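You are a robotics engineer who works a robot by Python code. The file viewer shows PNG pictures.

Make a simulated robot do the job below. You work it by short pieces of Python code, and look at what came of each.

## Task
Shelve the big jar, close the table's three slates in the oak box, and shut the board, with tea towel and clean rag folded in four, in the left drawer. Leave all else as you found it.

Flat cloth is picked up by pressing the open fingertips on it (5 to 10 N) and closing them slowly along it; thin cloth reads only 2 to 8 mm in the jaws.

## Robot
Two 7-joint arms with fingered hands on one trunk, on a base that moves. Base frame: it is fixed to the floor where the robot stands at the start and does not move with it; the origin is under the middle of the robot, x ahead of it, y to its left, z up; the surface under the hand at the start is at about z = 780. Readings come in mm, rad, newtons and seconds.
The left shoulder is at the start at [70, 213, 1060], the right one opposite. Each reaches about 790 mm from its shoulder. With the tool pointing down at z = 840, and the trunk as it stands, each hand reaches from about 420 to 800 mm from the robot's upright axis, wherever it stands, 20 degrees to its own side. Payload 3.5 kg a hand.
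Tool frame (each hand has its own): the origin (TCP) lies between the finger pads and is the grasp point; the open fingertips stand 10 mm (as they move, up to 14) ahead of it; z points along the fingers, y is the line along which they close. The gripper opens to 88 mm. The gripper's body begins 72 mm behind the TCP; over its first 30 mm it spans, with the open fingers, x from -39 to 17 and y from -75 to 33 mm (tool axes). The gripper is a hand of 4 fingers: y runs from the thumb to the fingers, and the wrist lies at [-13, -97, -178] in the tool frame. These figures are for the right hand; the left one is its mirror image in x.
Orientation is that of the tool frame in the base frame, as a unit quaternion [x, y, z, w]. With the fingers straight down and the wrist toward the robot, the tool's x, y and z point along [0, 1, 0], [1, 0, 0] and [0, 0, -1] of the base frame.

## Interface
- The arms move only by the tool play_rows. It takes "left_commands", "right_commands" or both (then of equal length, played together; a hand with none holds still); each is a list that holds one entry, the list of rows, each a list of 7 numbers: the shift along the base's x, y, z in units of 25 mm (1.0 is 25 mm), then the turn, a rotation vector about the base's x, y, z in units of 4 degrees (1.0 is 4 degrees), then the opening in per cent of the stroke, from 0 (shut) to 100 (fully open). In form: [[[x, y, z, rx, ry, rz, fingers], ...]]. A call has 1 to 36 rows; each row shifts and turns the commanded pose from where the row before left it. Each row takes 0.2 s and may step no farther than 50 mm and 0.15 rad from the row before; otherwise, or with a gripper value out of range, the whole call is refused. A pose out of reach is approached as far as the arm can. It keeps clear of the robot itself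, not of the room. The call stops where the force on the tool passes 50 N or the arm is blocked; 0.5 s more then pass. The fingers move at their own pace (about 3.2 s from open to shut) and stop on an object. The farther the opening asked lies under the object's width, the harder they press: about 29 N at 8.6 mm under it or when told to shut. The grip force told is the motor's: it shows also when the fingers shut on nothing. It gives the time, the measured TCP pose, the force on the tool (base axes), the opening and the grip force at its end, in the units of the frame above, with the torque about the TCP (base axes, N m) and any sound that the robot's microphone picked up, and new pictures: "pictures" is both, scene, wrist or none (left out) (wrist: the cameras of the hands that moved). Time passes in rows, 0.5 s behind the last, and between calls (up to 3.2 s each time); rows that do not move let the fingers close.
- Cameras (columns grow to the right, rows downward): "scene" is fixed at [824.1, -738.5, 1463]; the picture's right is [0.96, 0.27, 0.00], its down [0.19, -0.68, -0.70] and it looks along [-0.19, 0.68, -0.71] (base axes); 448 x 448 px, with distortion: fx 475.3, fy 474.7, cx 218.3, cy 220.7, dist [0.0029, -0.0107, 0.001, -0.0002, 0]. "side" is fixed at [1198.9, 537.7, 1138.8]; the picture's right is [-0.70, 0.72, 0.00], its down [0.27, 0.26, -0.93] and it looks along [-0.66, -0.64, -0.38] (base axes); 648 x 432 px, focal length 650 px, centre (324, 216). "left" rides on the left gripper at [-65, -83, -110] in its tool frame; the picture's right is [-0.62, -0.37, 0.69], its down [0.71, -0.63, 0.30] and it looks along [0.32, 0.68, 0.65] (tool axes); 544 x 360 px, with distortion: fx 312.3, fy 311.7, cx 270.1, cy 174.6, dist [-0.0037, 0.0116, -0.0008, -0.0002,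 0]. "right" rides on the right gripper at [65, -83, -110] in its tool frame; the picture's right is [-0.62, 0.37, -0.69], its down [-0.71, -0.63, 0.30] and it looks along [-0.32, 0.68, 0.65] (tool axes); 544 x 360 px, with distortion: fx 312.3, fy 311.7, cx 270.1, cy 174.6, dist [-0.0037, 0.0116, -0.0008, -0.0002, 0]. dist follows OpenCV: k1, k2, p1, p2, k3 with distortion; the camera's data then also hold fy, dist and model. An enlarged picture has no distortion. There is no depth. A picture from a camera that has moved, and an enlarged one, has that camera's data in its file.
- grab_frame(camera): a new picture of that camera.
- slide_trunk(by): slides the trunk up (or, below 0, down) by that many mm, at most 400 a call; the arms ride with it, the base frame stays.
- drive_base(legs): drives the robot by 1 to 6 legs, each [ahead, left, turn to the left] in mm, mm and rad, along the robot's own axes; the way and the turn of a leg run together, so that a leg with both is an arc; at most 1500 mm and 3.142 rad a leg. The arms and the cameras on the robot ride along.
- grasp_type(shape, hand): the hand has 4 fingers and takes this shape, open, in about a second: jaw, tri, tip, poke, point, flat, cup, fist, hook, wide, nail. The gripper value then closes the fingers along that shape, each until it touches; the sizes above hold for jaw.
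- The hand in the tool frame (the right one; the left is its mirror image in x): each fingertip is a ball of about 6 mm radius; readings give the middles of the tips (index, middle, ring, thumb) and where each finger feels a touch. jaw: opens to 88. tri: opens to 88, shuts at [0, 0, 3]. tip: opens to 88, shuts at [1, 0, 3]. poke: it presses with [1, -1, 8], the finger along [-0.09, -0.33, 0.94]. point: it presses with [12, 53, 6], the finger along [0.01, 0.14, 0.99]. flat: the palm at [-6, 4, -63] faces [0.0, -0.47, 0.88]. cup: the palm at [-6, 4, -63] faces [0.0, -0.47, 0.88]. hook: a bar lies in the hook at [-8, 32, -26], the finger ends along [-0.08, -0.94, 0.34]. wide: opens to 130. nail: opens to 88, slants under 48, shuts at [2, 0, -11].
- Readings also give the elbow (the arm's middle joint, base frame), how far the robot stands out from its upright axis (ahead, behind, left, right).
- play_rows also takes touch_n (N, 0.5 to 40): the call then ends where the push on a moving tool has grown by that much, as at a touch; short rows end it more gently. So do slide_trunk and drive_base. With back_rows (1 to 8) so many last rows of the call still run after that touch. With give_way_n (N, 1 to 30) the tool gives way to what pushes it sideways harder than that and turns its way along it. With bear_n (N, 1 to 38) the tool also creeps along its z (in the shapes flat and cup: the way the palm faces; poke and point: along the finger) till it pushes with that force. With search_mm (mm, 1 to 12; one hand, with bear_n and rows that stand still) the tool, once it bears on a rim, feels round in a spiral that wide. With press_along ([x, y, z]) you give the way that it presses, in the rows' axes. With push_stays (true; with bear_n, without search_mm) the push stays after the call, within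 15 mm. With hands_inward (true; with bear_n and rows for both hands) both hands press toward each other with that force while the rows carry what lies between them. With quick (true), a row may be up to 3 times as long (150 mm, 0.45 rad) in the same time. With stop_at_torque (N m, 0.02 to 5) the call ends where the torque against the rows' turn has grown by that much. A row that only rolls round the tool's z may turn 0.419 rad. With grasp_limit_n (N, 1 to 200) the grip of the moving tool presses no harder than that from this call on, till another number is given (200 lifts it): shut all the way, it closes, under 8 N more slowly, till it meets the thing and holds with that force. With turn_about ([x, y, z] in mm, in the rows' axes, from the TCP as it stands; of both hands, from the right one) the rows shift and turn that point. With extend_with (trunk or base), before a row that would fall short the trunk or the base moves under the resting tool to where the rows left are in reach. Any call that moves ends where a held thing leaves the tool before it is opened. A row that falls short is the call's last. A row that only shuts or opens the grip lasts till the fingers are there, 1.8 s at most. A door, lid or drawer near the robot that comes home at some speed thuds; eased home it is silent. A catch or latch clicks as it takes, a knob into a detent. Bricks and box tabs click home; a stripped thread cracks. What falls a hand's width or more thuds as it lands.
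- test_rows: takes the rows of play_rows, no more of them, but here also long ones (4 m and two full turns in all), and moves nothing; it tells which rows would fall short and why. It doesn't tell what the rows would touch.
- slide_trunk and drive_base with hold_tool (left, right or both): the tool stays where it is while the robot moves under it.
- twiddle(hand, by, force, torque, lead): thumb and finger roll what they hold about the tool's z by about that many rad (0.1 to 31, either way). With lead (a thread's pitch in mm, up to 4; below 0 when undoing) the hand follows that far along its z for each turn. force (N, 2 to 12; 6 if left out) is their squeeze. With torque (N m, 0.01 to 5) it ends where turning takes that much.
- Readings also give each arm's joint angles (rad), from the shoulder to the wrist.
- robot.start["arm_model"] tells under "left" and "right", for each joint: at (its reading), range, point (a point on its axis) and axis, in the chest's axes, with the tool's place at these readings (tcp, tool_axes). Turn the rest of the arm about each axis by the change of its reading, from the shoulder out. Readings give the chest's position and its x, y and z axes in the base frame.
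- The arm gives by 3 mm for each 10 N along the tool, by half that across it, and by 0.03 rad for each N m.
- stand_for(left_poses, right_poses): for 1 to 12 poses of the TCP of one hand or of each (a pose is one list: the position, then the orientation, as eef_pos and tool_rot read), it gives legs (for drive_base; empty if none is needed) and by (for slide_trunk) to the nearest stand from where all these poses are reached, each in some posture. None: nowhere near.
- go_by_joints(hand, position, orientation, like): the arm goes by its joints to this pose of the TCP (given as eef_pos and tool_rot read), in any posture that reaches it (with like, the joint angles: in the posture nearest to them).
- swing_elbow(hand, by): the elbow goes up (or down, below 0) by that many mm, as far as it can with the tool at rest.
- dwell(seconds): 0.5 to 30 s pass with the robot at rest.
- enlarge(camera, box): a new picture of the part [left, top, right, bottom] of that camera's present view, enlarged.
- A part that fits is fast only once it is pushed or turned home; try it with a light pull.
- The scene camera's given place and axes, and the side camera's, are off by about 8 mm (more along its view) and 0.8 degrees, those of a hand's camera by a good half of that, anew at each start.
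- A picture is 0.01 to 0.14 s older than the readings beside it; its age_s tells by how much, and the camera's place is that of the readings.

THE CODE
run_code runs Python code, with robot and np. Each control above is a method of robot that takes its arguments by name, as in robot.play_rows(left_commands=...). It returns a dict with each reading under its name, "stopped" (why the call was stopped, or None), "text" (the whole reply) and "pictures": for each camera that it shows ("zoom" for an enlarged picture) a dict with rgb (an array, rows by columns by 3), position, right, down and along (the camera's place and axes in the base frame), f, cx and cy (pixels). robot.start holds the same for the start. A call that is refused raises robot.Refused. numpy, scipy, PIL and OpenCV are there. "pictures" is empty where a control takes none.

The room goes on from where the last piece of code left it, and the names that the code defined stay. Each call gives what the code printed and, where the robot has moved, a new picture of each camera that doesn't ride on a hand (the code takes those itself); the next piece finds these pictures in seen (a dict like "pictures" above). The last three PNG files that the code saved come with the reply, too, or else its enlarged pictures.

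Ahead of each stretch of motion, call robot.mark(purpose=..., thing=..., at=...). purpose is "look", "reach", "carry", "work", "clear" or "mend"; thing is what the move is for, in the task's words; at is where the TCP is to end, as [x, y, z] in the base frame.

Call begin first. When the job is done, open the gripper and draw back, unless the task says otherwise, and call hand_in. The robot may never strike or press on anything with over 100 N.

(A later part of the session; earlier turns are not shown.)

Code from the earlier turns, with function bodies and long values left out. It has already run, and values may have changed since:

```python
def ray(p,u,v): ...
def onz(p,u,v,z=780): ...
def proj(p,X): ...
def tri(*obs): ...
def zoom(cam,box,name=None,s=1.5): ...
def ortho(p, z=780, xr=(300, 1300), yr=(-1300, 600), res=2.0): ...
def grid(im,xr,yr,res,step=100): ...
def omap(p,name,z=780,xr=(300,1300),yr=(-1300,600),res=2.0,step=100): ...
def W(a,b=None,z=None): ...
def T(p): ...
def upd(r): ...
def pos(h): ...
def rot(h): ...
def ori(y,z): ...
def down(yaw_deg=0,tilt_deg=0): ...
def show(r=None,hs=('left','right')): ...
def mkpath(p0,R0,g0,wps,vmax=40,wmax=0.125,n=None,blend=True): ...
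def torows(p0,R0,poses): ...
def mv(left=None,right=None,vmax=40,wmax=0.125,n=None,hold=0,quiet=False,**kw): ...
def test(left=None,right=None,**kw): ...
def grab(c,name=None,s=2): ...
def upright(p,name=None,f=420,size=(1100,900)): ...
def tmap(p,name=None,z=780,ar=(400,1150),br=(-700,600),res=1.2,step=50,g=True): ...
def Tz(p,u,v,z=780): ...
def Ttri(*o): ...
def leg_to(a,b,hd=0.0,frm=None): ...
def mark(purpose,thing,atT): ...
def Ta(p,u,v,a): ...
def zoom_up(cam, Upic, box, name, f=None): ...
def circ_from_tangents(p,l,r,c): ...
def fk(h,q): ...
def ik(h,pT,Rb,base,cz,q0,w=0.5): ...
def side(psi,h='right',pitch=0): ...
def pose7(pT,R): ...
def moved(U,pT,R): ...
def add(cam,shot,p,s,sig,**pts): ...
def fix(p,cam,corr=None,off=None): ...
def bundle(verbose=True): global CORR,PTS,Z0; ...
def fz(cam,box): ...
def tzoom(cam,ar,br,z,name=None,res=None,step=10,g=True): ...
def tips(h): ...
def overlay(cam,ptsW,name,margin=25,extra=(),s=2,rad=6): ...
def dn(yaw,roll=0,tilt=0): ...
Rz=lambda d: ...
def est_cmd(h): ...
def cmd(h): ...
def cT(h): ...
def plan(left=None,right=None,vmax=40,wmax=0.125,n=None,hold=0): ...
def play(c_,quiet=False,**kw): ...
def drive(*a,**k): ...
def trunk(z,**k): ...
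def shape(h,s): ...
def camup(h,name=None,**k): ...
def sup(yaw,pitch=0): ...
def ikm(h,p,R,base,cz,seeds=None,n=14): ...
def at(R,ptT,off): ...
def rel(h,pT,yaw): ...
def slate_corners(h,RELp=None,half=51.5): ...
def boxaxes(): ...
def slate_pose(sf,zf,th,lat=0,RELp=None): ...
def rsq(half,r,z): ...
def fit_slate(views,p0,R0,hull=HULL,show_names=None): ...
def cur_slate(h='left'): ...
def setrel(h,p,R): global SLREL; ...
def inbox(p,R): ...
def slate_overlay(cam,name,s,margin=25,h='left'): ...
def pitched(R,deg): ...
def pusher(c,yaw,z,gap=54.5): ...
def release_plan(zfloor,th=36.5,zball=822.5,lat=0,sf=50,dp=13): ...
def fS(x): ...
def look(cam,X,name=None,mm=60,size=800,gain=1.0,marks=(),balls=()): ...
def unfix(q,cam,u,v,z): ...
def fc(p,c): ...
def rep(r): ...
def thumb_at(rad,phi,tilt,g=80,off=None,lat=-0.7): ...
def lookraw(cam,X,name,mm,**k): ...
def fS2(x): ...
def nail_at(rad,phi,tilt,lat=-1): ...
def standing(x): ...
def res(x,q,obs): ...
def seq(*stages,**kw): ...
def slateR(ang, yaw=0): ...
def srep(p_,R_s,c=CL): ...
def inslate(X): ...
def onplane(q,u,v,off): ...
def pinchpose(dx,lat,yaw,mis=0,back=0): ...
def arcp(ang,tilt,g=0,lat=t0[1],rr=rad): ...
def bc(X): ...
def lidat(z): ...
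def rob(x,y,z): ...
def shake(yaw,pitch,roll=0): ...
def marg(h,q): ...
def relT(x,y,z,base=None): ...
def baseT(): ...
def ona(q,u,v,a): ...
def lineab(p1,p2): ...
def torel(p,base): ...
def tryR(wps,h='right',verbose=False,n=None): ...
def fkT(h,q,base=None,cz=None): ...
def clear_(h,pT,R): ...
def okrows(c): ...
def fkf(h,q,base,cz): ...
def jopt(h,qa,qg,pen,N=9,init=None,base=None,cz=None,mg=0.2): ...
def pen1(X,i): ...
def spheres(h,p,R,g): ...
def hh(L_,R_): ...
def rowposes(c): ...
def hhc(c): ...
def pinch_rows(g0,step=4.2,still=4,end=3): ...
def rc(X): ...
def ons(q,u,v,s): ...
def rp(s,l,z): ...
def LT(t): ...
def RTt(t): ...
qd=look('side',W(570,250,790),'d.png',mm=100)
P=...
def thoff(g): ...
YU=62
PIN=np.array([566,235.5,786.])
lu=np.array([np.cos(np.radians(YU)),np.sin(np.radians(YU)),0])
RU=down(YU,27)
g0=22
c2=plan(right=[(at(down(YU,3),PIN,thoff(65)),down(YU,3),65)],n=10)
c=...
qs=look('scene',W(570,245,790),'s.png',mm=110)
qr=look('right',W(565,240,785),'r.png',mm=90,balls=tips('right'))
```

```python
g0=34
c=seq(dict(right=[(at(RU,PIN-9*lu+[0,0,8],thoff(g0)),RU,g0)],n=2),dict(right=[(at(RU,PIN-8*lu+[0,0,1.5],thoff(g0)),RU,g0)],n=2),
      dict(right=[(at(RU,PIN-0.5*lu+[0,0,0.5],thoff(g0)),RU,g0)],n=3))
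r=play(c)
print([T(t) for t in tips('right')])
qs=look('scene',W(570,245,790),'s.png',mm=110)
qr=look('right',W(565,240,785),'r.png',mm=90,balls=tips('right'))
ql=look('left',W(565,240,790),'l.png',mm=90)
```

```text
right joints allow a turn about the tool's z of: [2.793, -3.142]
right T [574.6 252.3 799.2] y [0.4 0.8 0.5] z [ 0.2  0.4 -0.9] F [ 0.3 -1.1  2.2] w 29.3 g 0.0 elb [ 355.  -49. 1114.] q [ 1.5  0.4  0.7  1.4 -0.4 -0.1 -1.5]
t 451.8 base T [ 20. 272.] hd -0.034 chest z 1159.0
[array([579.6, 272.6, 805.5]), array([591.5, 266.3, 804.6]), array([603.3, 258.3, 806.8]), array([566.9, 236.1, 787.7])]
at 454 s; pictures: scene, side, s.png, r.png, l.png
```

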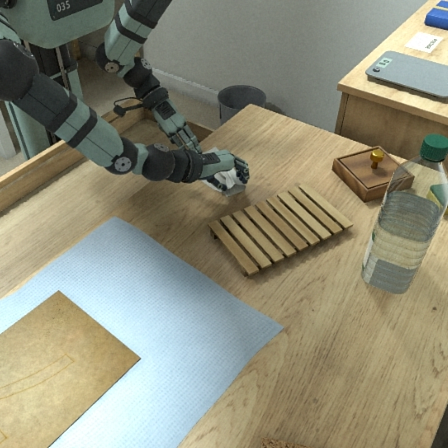

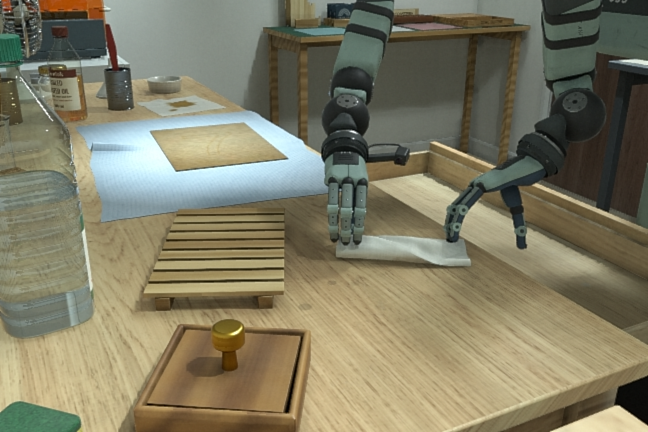

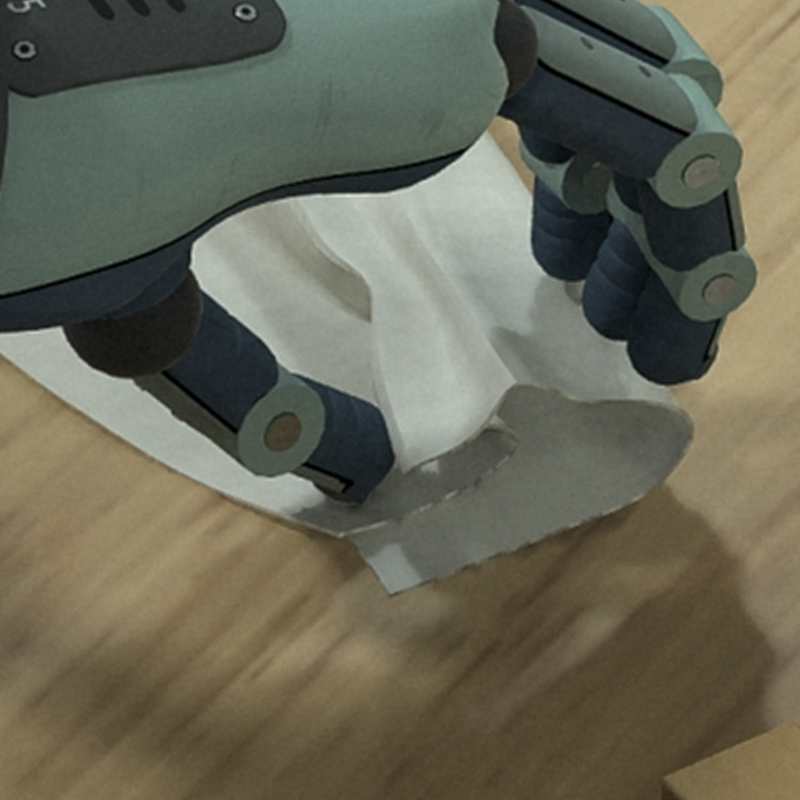

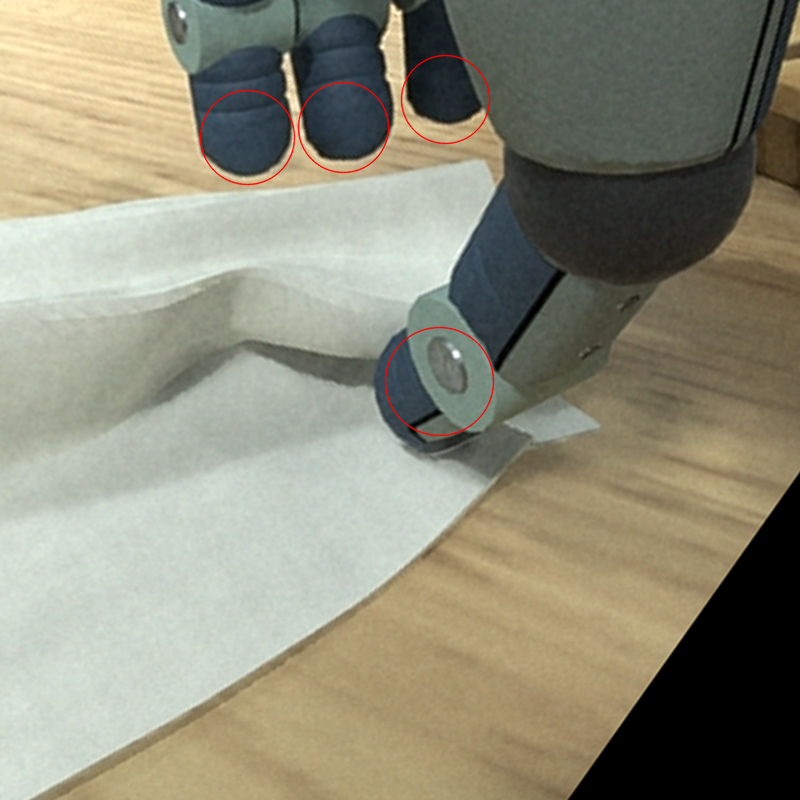

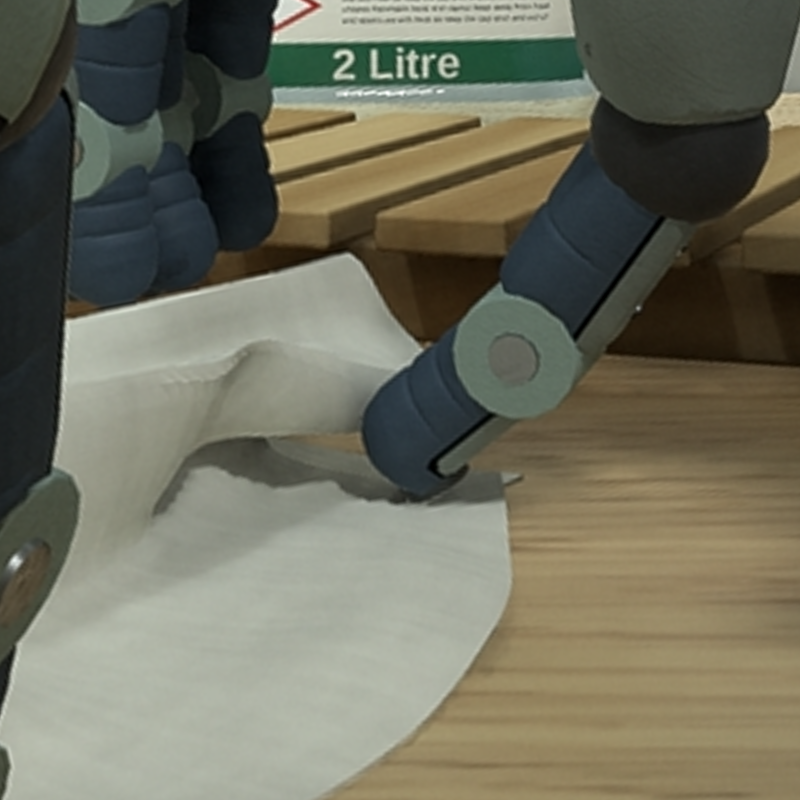

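```python
pc,Rc=cmd('right'); B0=T(pc+Rc.apply(thoff(34)))
def stroke(B0,prof):
    st=[]
    for tl,g in prof:
        R=down(YU,tl); st.append(dict(right=[(at(R,B0,thoff(g)),R,g)],n=1))
    return seq(*st)
prof=[(27,34)]*3+[(22,34),(17,34),(12,38),(8,42),(5,46),(3.5,50),(2.5,54),(2,58),(1.5,62),(1.5,62)]
c=stroke(B0,prof); print(okrows(c))
r=play(c,bear_n=5,press_along=[0,0,-1])
print([T(t) for t in tips('right')]); print([l for l in r['text'].split('\n') if 'touch' in l])
qs=look('scene',W(570,255,790),'s.png',mm=130)
qr=look('right',W(555,255,785),'r.png',mm=130,balls=tips('right'))
ql=look('left',W(565,250,790),'l.png',mm=110)
```

```text
(True, 'every row is in reach')
right joints allow a turn about the tool's z of: [1.92, -0.873]
right T [582.  265.6 787.6] y [0.5 0.9 0. ] z [ 0.  0. -1.] F [-0.8 -0.8  4.6] w 56.1 g 0.0 elb [ 377.   29. 1164.] q [ 1.7  0.1  0.7  1.2  0.  -0.2 -1.3]
t 459.3 base T [ 20. 272.] hd -0.034 chest z 1159.1
[array([592.8, 297.7, 785.4]), array([604.3, 291. , 785.8]), array([617.7, 284.6, 789.3]), array([563.6, 232.4, 784.5])]
['left_touch: [[-6.7, 38.8, 9.0], -, -, -]']
at 461 s; pictures: scene, side, s.png, r.png, l.png
```

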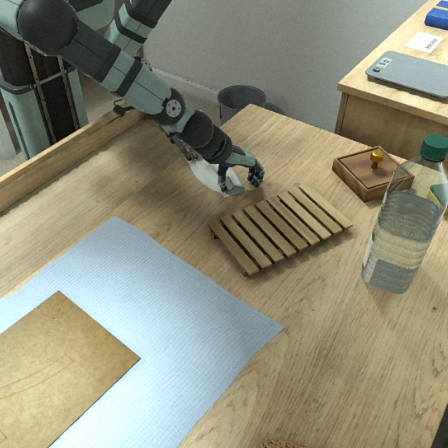

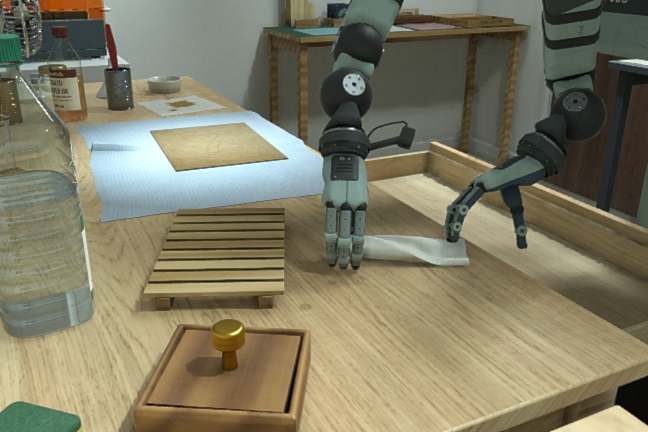

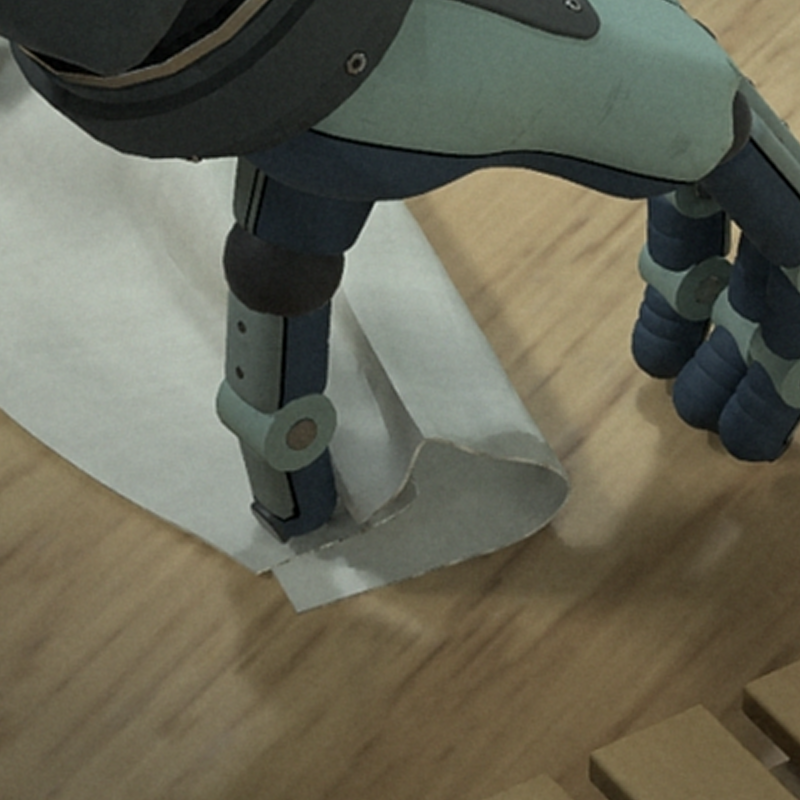

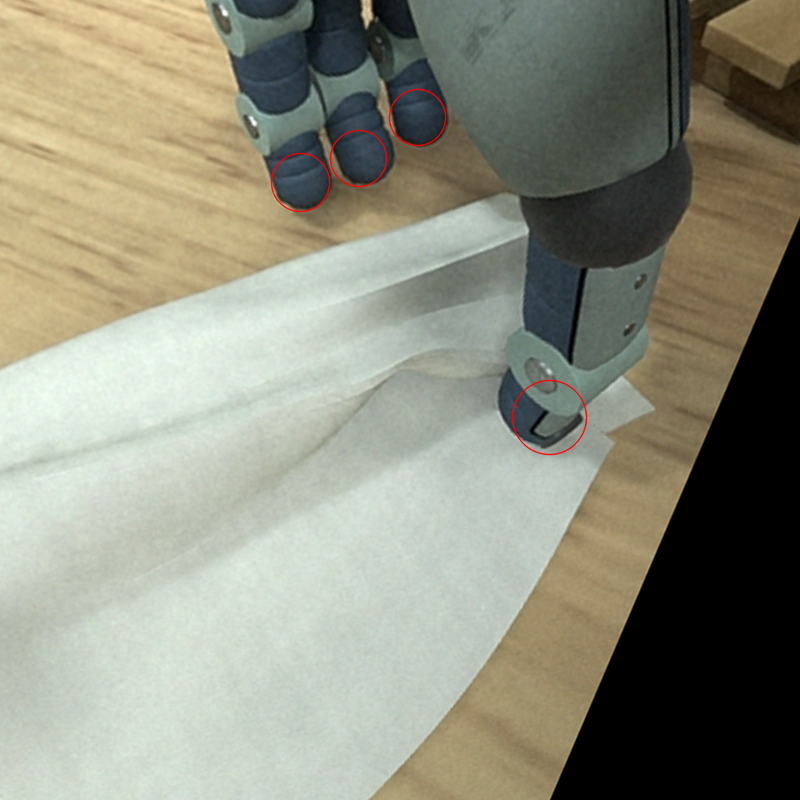

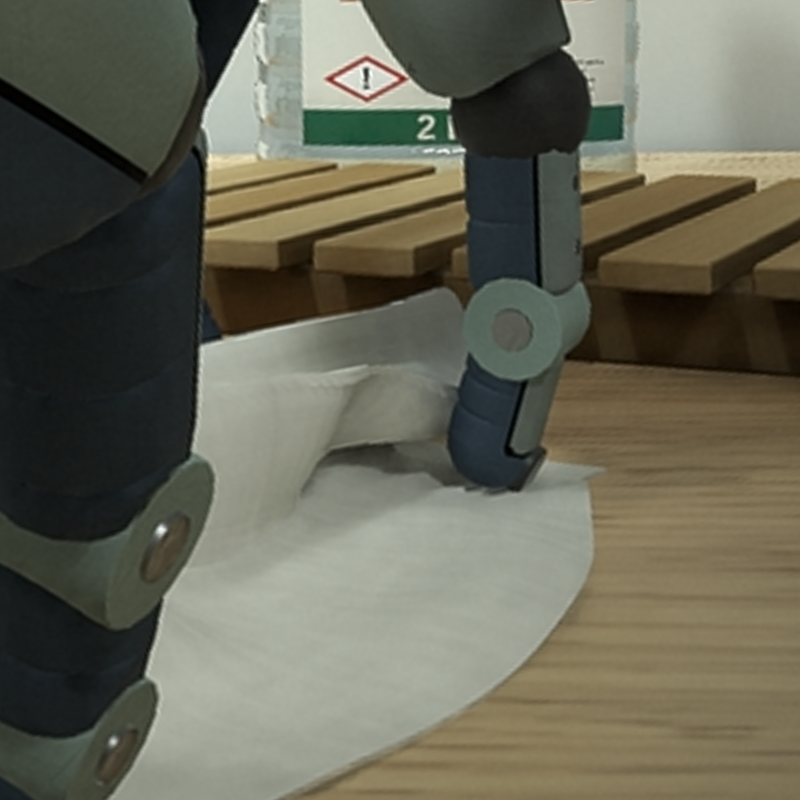

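```python
P2=np.array([554.5,244,787.]); R8=down(YU,8)
pc,Rc=cmd('right'); B1=T(pc+Rc.apply(thoff(62)))
c=seq(dict(right=[(at(Rc,B1+[0,0,14],thoff(62)),Rc,62)],n=1),
      dict(right=[(at(down(YU,5),B1+[-2,-2,30],thoff(55)),down(YU,5),55)],n=2),
      dict(right=[(at(R8,P2-14*lu+[0,0,28],thoff(8)),R8,2)],n=8),
      dict(right=[(at(R8,P2-14*lu+[0,0,2],thoff(2)),R8,2)],n=3),
      dict(right=[(at(R8,P2+[0,0,0.5],thoff(2)),R8,2)],n=4))
print(okrows(c),min(hhc(c)))
mark('mend','clean rag: smooth out the pleat',T(at(R8,P2,thoff(2))))
r=play(c)
print([T(t) for t in tips('right')])
qs=look('scene',W(570,255,790),'s.png',mm=130)
qr=look('right',W(555,250,785),'r.png',mm=110,balls=tips('right'))
ql=look('left',W(560,250,790),'l.png',mm=100)
```

```text
(True, 'every row is in reach') 59
right joints allow a turn about the tool's z of: [2.269, -1.396]
right T [557.7 249.5 792. ] y [0.5 0.9 0.1] z [ 0.1  0.1 -1. ] F [-0.4 -0.5  0.9] w 1.1 g 0.0 elb [ 370.  -10. 1170.] q [ 1.7  0.3  0.6  1.4 -0.1 -0.1 -1.3]
t 467.7 base T [ 20. 272.] hd -0.034 chest z 1159.1
[array([556. , 257.5, 789.8]), array([569.1, 252.3, 789.7]), array([581.3, 245. , 793.1]), array([554.2, 243.1, 787.4])]
at 470 s; pictures: scene, side, s.png, r.png, l.png
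```

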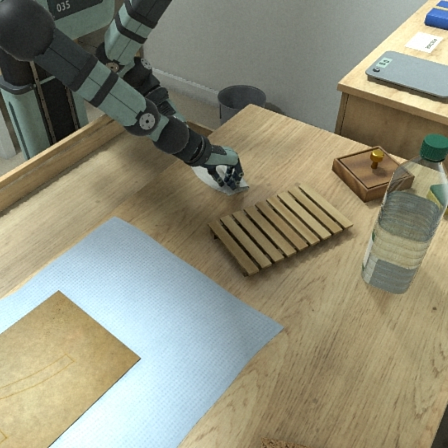

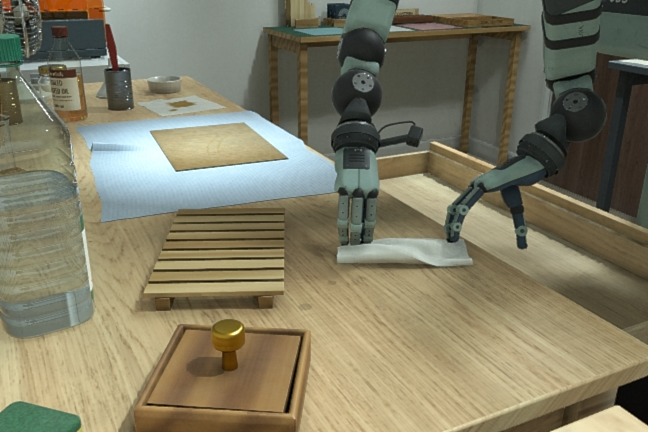

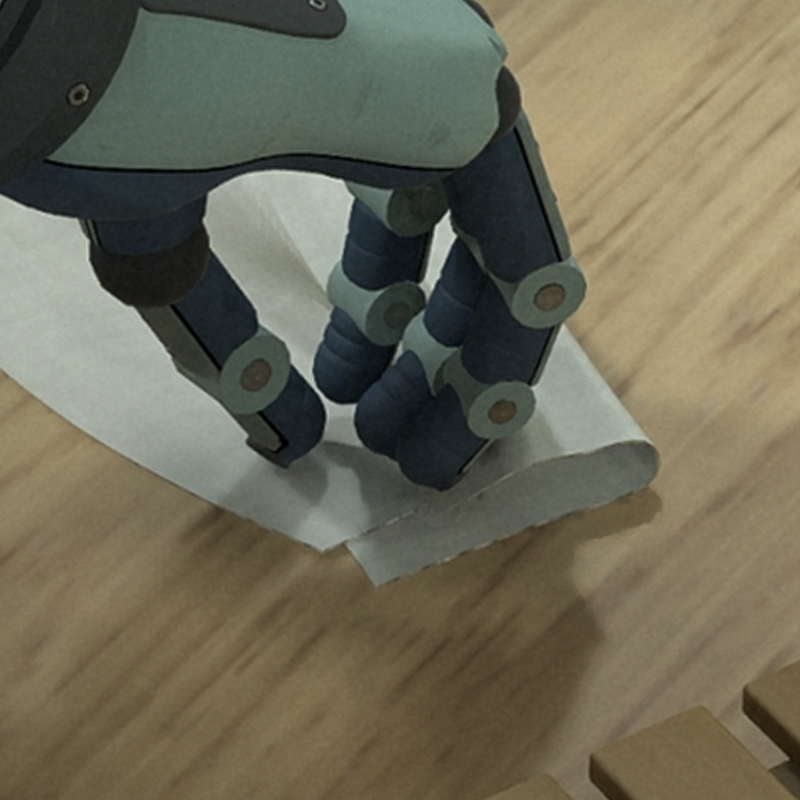

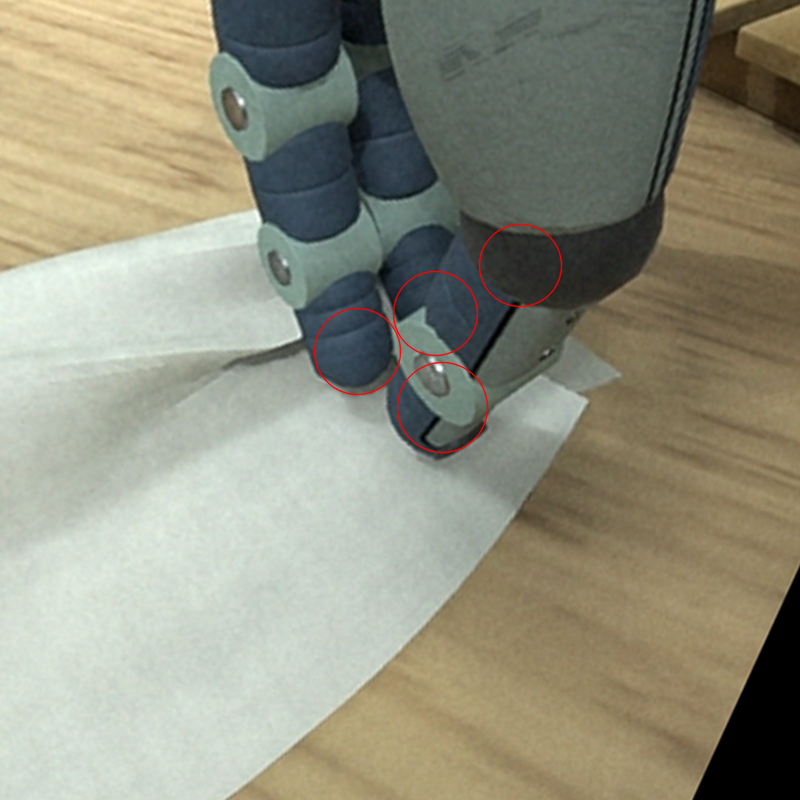

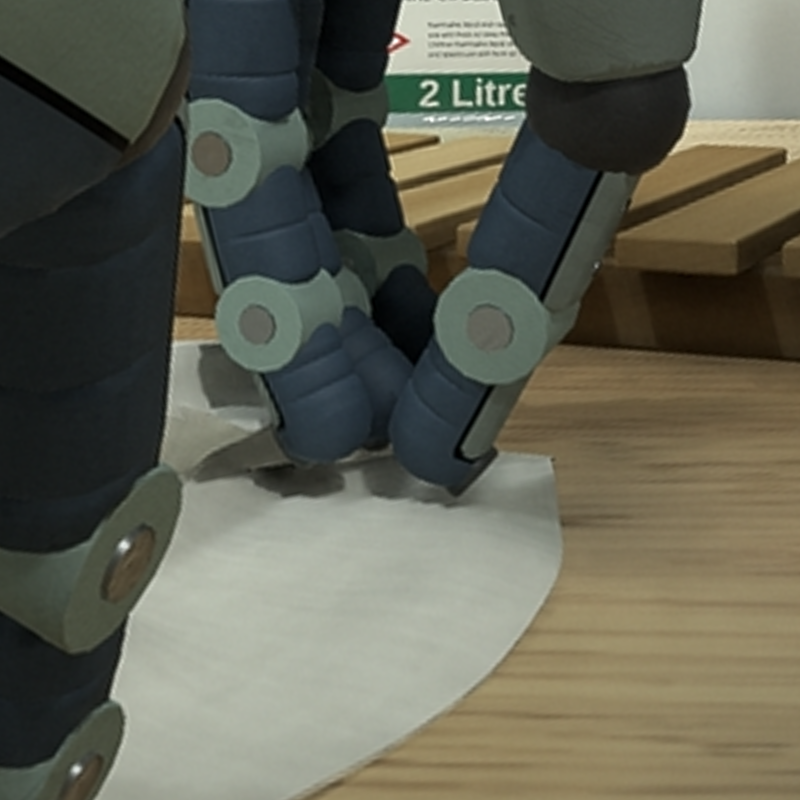

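```python
print(Ttri((qs,377,586),(qr,622,377)),Ttri((qs,325,552),(qr,588,398)))
print(Tz(qr,622,377,778.5),Tz(qr,580,394,778.5),Tz(qs,377,586,776),Tz(qs,345,545,776))
print('thumb',Tz(qr,435,410,787),Tz(qr,438,462,780))
print('outer',Tz(qs,660,465,786),Tz(qs,635,441,791))
```

```text
(array([584.3, 227.9, 776.7]), [0.2, 0.2]) (array([574. , 228.9, 778.9]), [1.0, 1.0])
[582.3 227.5 778.5] [575.6 231.4 778.5] [583.8 228.3 776. ] [573.9 233.6 776. ]
thumb [553.6 243.8 787. ] [551.4 242.  780. ]
outer [611.2 269.1 786. ] [607.7 266.8 791. ]
at 470 s; pictures: none, as the robot has not moved
```

```python
P3=P2+12*lu+np.array([2,-1,0])
r=mv(right=[(at(R8,P3+[0,0,0.5],thoff(2)),R8,2)],n=3)
print([T(t) for t in tips('right')])
qs=look('scene',W(570,255,790),'s.png',mm=130)
qr=look('right',W(555,250,785),'r.png',mm=110,balls=tips('right'))
```

```text
right joints allow a turn about the tool's z of: [2.094, -1.222]
right T [565.7 259.5 792. ] y [0.5 0.9 0.1] z [ 0.1  0.1 -1. ] F [-0.1 -0.4  0.6] w 1.1 g 0.0 elb [ 372.   -1. 1167.] q [ 1.7  0.2  0.6  1.4 -0.1 -0.1 -1.3]
t 472.9 base T [ 20. 272.] hd -0.034 chest z 1159.0
[array([563.9, 267.5, 789.8]), array([577.1, 262.4, 789.7]), array([589.3, 255.1, 793.1]), array([562.1, 253.1, 787.4])]
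at 474 s; pictures: scene, side, s.png, r.png
```

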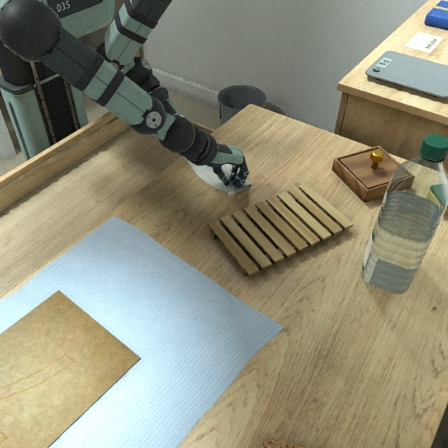

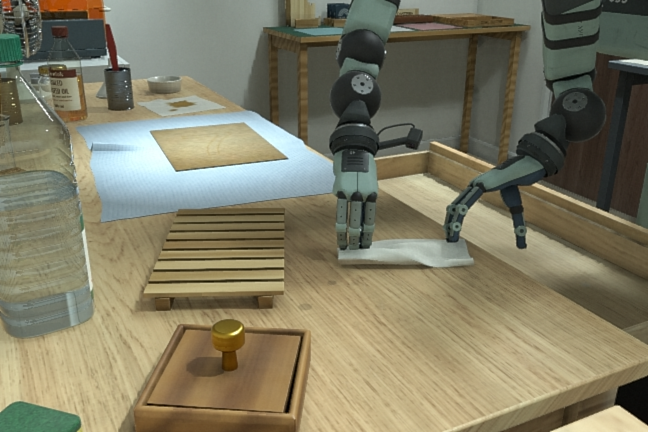

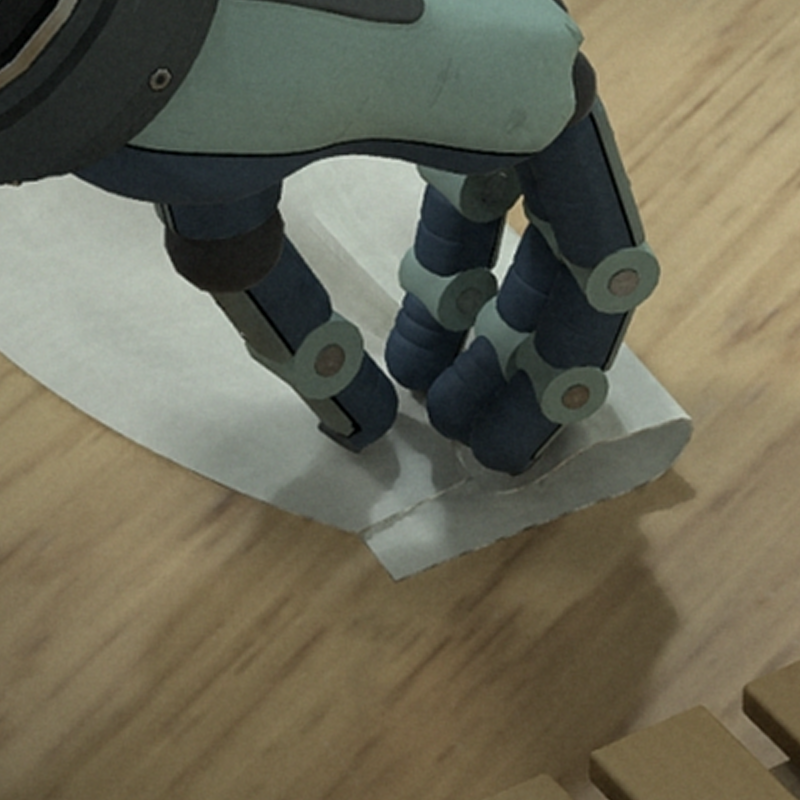

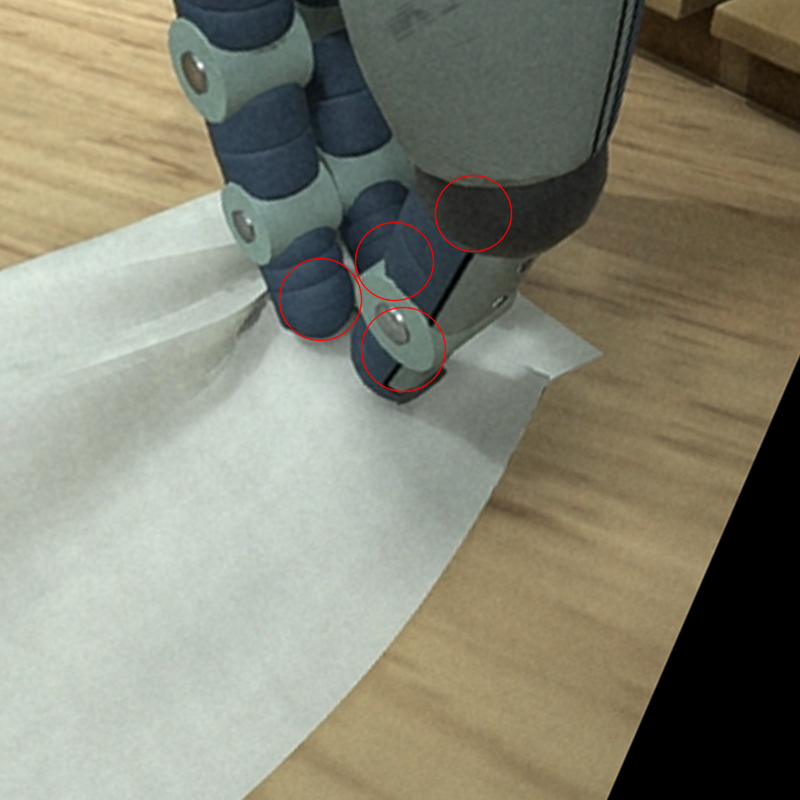

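```python
pc,Rc=cmd('right'); B0=T(pc+Rc.apply(thoff(2)))
prof=[(8,2)]*4+[(7.5,6),(7,11),(6.5,16),(6,21),(5.5,26),(5,31),(4.5,36),(4,41),(4,46),(4,50),(4,50)]
c=stroke(B0,prof)
r=play(c,bear_n=5,press_along=[0,0,-1])
print([T(t) for t in tips('right')])
qs=look('scene',W(560,265,790),'s.png',mm=170)
qr=look('right',W(555,265,785),'r.png',mm=140,balls=tips('right'))
qd=look('side',W(520,280,790),'d.png',mm=240)
```

```text
right joints allow a turn about the tool's z of: [1.92, -0.873]
right T [575.  278.5 788.9] y [0.5 0.9 0.1] z [ 0.   0.1 -1. ] F [-0.8 -1.   3.8] w 35.3 g 8.9 elb [ 377.   30. 1164.] q [ 1.7  0.1  0.7  1.3 -0.  -0.1 -1.2]
t 479.7 base T [ 20. 272.] hd -0.034 chest z 1159.1
[array([579.6, 298.8, 786.9]), array([593.6, 295. , 787.4]), array([606. , 288.4, 790.4]), array([565.1, 259.2, 785. ])]
at 482 s; pictures: scene, side, s.png, r.png, d.png
```

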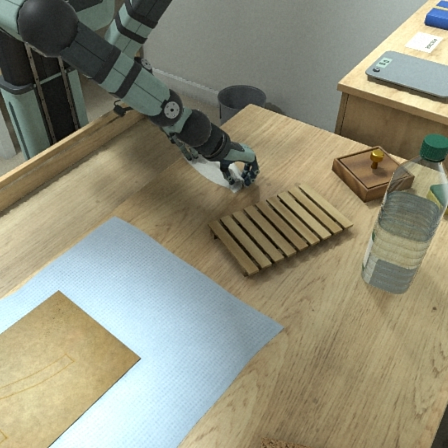

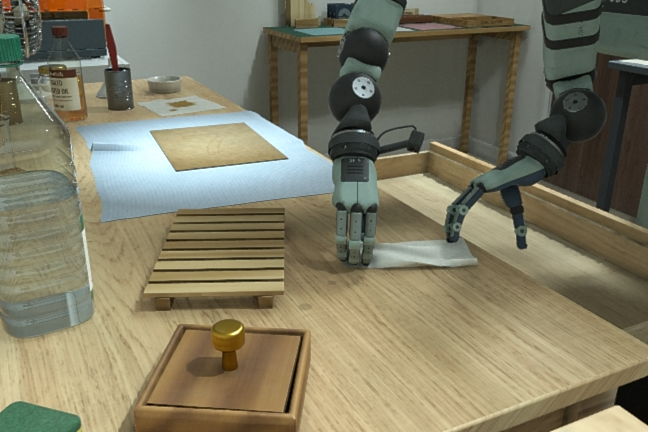

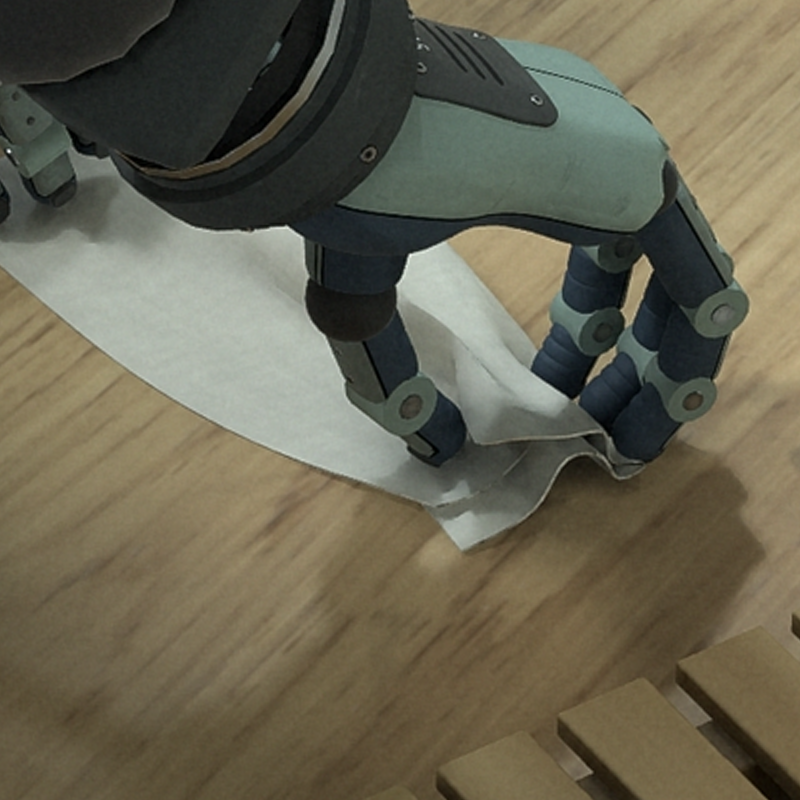

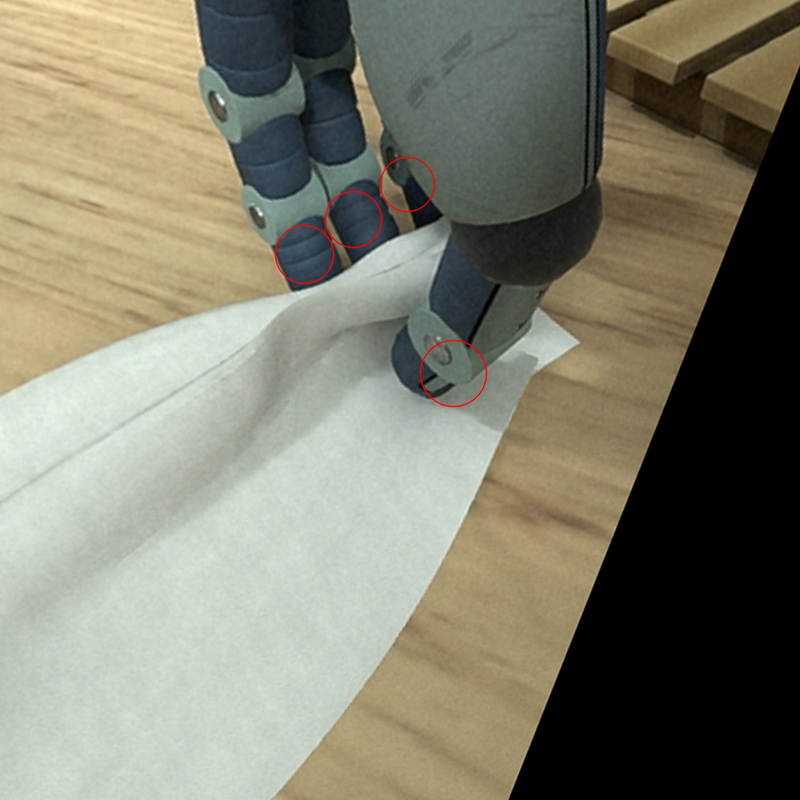

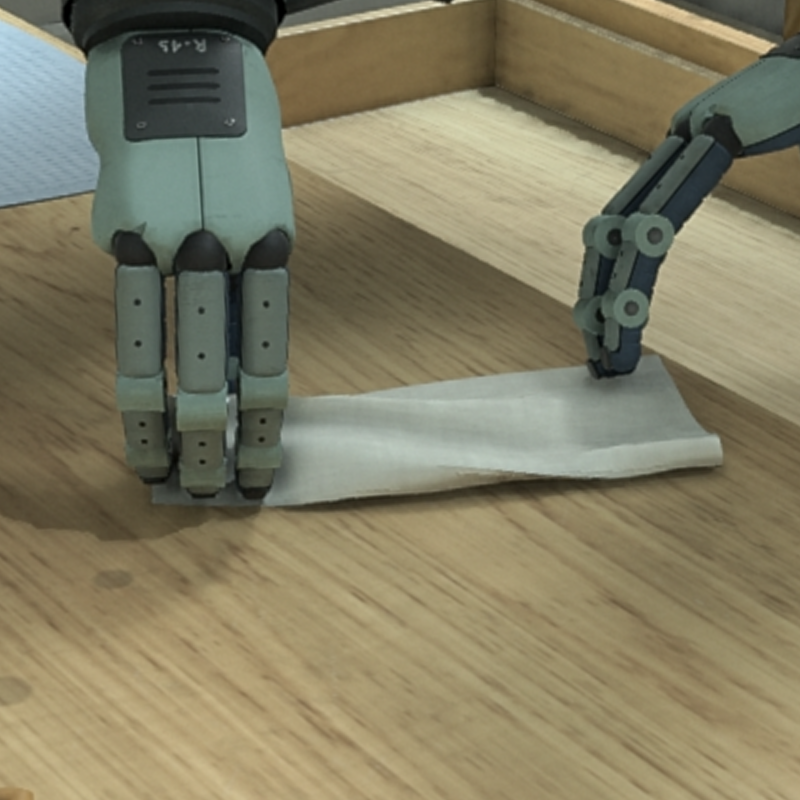

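```python
print(r['text'][r['text'].find('right_eef'):])
r=robot.dwell(seconds=0.5); show(r); print([T(t) for t in tips('right')])
qs=look('scene',W(580,265,790),'s.png',mm=110)
ql=look('left',W(570,265,790),'l.png',mm=110)
```

```text
right_eef_pos: [635.7, 63.8, 788.9]
right_tool_rot: [0.406, 0.913, 0.033, 0.013]
right_contact_force: [-1.1, -0.7, 3.8]
right_torque: [-0.05, 0.05, -0.02]
right_grip_width: 35.3
right_grasp_force: 8.9
right_shape: jaw
right_fingertips: [[5.4, 19.9, 3.4], [-8.8, 23.1, 3.1], [-22.8, 23.3, 0.1], [-0.2, -21.9, 2.4]]
right_joint angles: [1.665, 0.119, 0.653, 1.278, -0.014, -0.152, -1.253]
right_elbow: [364.1, -101.0, 1163.9]
right joints allow a turn about the tool's z of: [1.92, -0.873]
trunk travel left (down, up): [-722.0, 118.0]
robot x, y, heading: [111.9, 248.3, -0.385]
stands out: [610.0, 260.0, 280.0, 300.0]
chest position: [114.1, 247.8, 1159.1]
chest axes: [[0.9266, -0.3761, -0.0024], [0.3761, 0.9266, 0.0009], [0.0018, -0.0017, 1.0]]
left T [400.1 295.1 785.7] y [ 0.9 -0.4  0.1] z [ 0.2  0.2 -0.9] F [1.2 0.1 3.3] w 79.5 g 0.0 elb [ 354.  338. 1168.] q [ 1.7 -0.4  0.7  2.1  1.5  0.8  0.7]
right T [575.1 278.5 788.1] y [0.5 0.9 0.1] z [ 0.   0.1 -1. ] F [-0.   0.4  3. ] w 21.4 g 0.9 elb [ 377.   29. 1163.] q [ 1.7  0.1  0.7  1.3 -0.  -0.1 -1.3]
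t 484.2 base T [ 20. 272.] hd -0.034 chest z 1159.0
[array([577.5, 294.2, 786.5]), array([590. , 286.6, 785.7]), array([599.3, 275.2, 788.6]), array([566.4, 264.1, 786.3])]
at 486 s; pictures: scene, side, s.png, l.png
```

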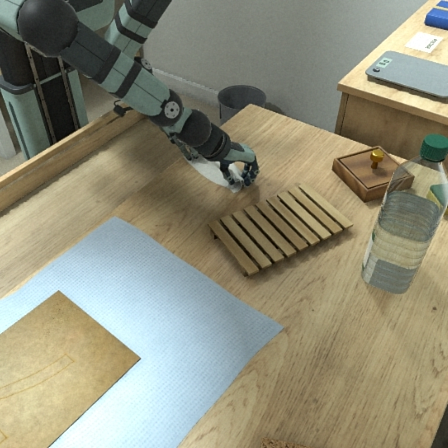

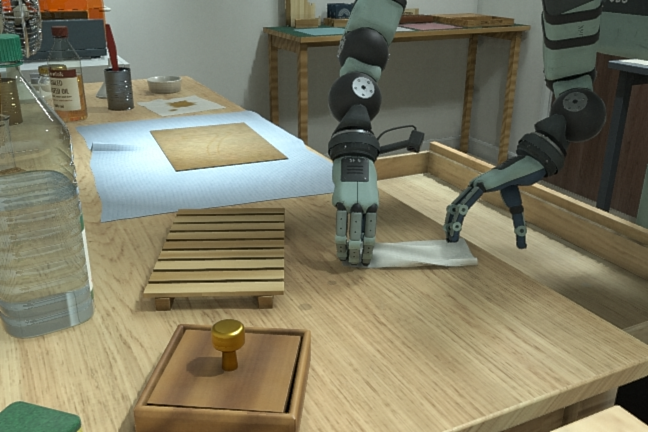

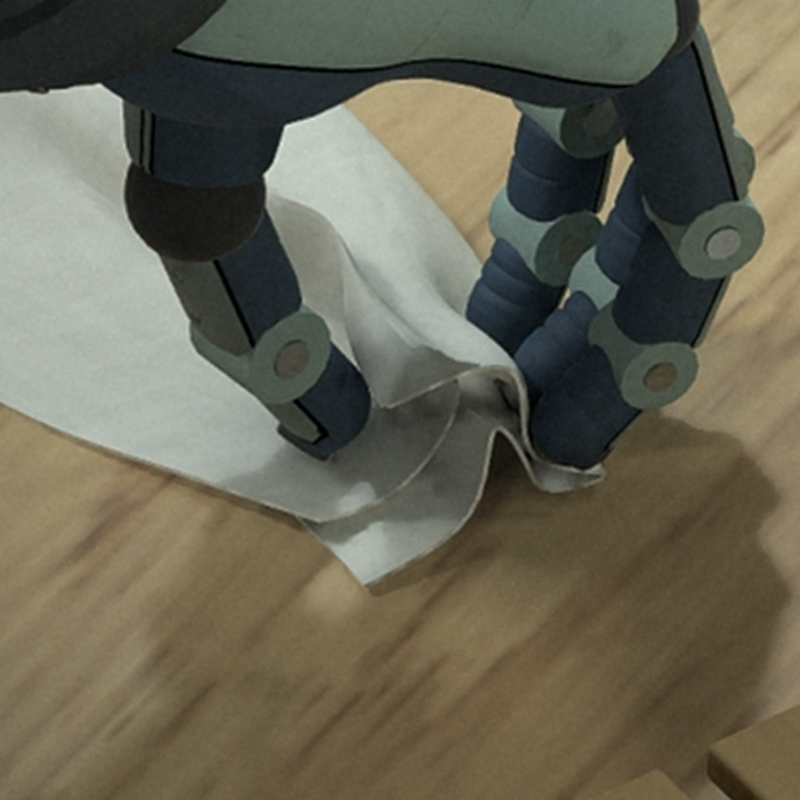

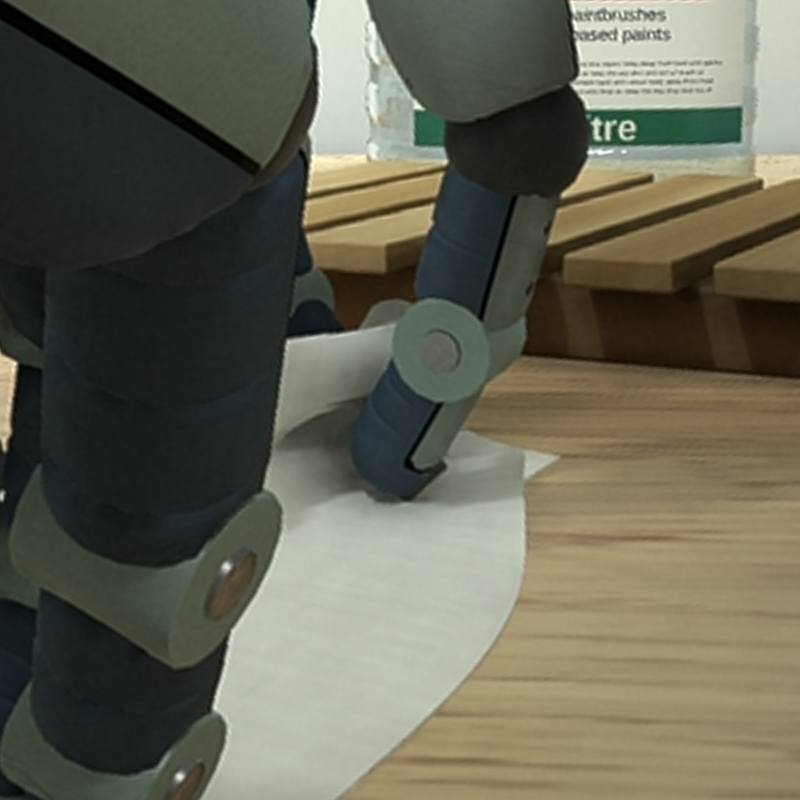

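```python
r=play({'right_commands':[[[0,0,0,0,0,0,58]]*6]})
print([T(t) for t in tips('right')])
qs=look('scene',W(580,265,790),'s.png',mm=130)
qr=look('right',W(555,265,785),'r.png',mm=140,balls=tips('right'))
```

```text
right joints allow a turn about the tool's z of: [1.92, -0.873]
right T [575.7 278.1 789.7] y [0.5 0.9 0.1] z [ 0.   0.1 -1. ] F [ 0.3 -1.1  6.5] w 52.4 g 0.1 elb [ 377.   29. 1165.] q [ 1.7  0.1  0.7  1.3 -0.  -0.1 -1.2]
t 489.7 base T [ 20. 272.] hd -0.034 chest z 1159.0
[array([586. , 308. , 788.8]), array([598.6, 301. , 789. ]), array([610.7, 294.1, 792.2]), array([559.7, 248.5, 785.2])]
at 491 s; pictures: scene, side, s.png, r.png
```

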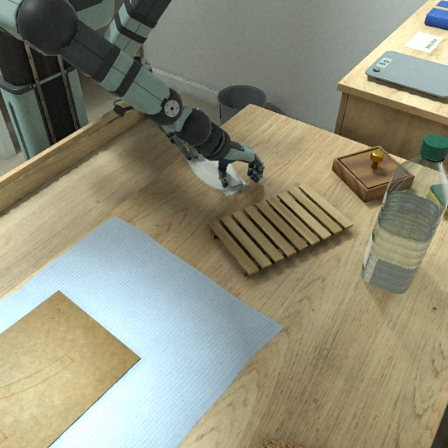

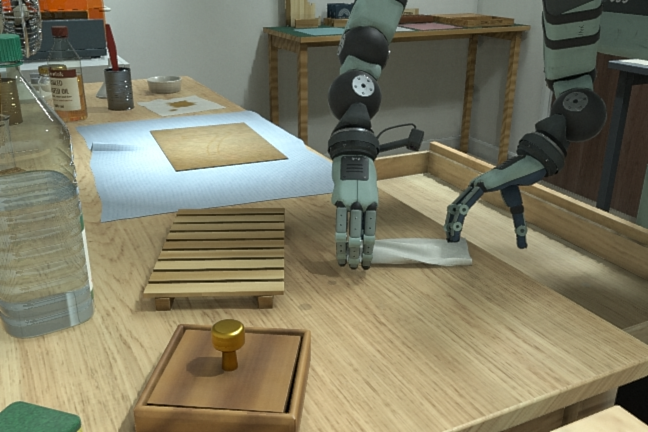

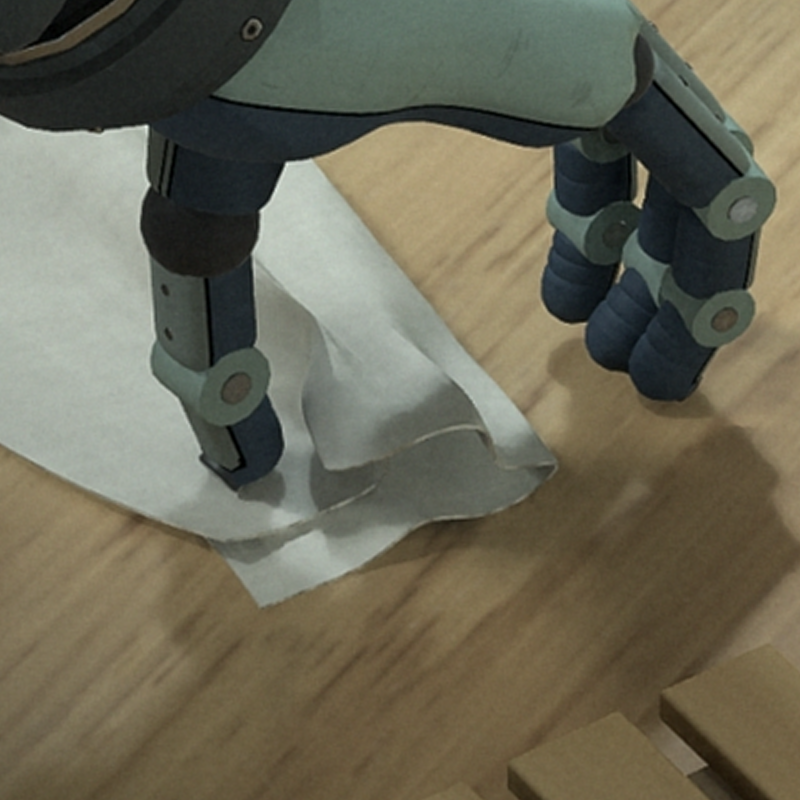

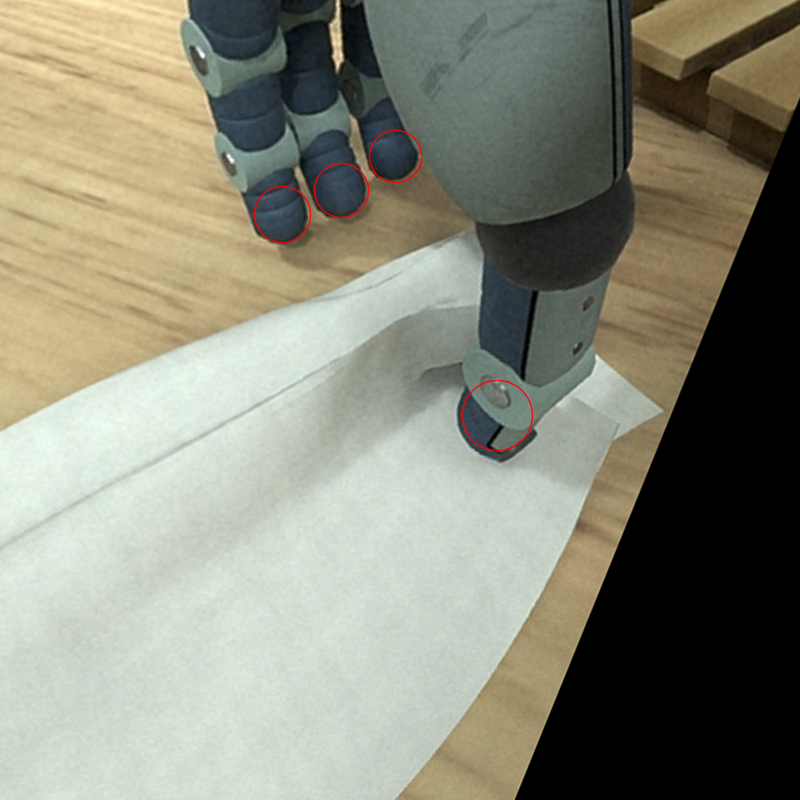

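```python
pc,Rc=cmd('right'); B0=T(pc+Rc.apply(thoff(58))); print(B0)
prof=[(10,58),(16,58),(22,56),(27,50),(31,44),(34,38),(36,32),(36,26),(36,19),(36,19)]
c=stroke(B0,prof); print(okrows(c),min(hhc(c)))
r=play(c,bear_n=4,press_along=[0,0,-1])
print([T(t) for t in tips('right')])
qs=look('scene',W(580,265,790),'s.png',mm=130)
ql=look('left',W(570,265,790),'l.png',mm=110)
```

```text
[560.3 250.4 783.1]
(True, 'every row is in reach') 45
right joints allow a turn about the tool's z of: [2.443, -2.793]
right T [565.1 259.5 797.4] y [0.4 0.7 0.6] z [ 0.3  0.5 -0.8] F [ 0.5 -0.9  2.5] w 18.1 g 4.2 elb [ 349.  -50. 1088.] q [ 1.4  0.4  0.7  1.3 -0.7 -0.1 -1.6]
t 495.7 base T [ 20. 272.] hd -0.034 chest z 1158.9
[array([567.2, 272.4, 802.1]), array([579.7, 268.3, 803.1]), array([589.7, 258.6, 804.5]), array([559.5, 251. , 787.4])]
at 497 s; pictures: scene, side, s.png, l.png
```

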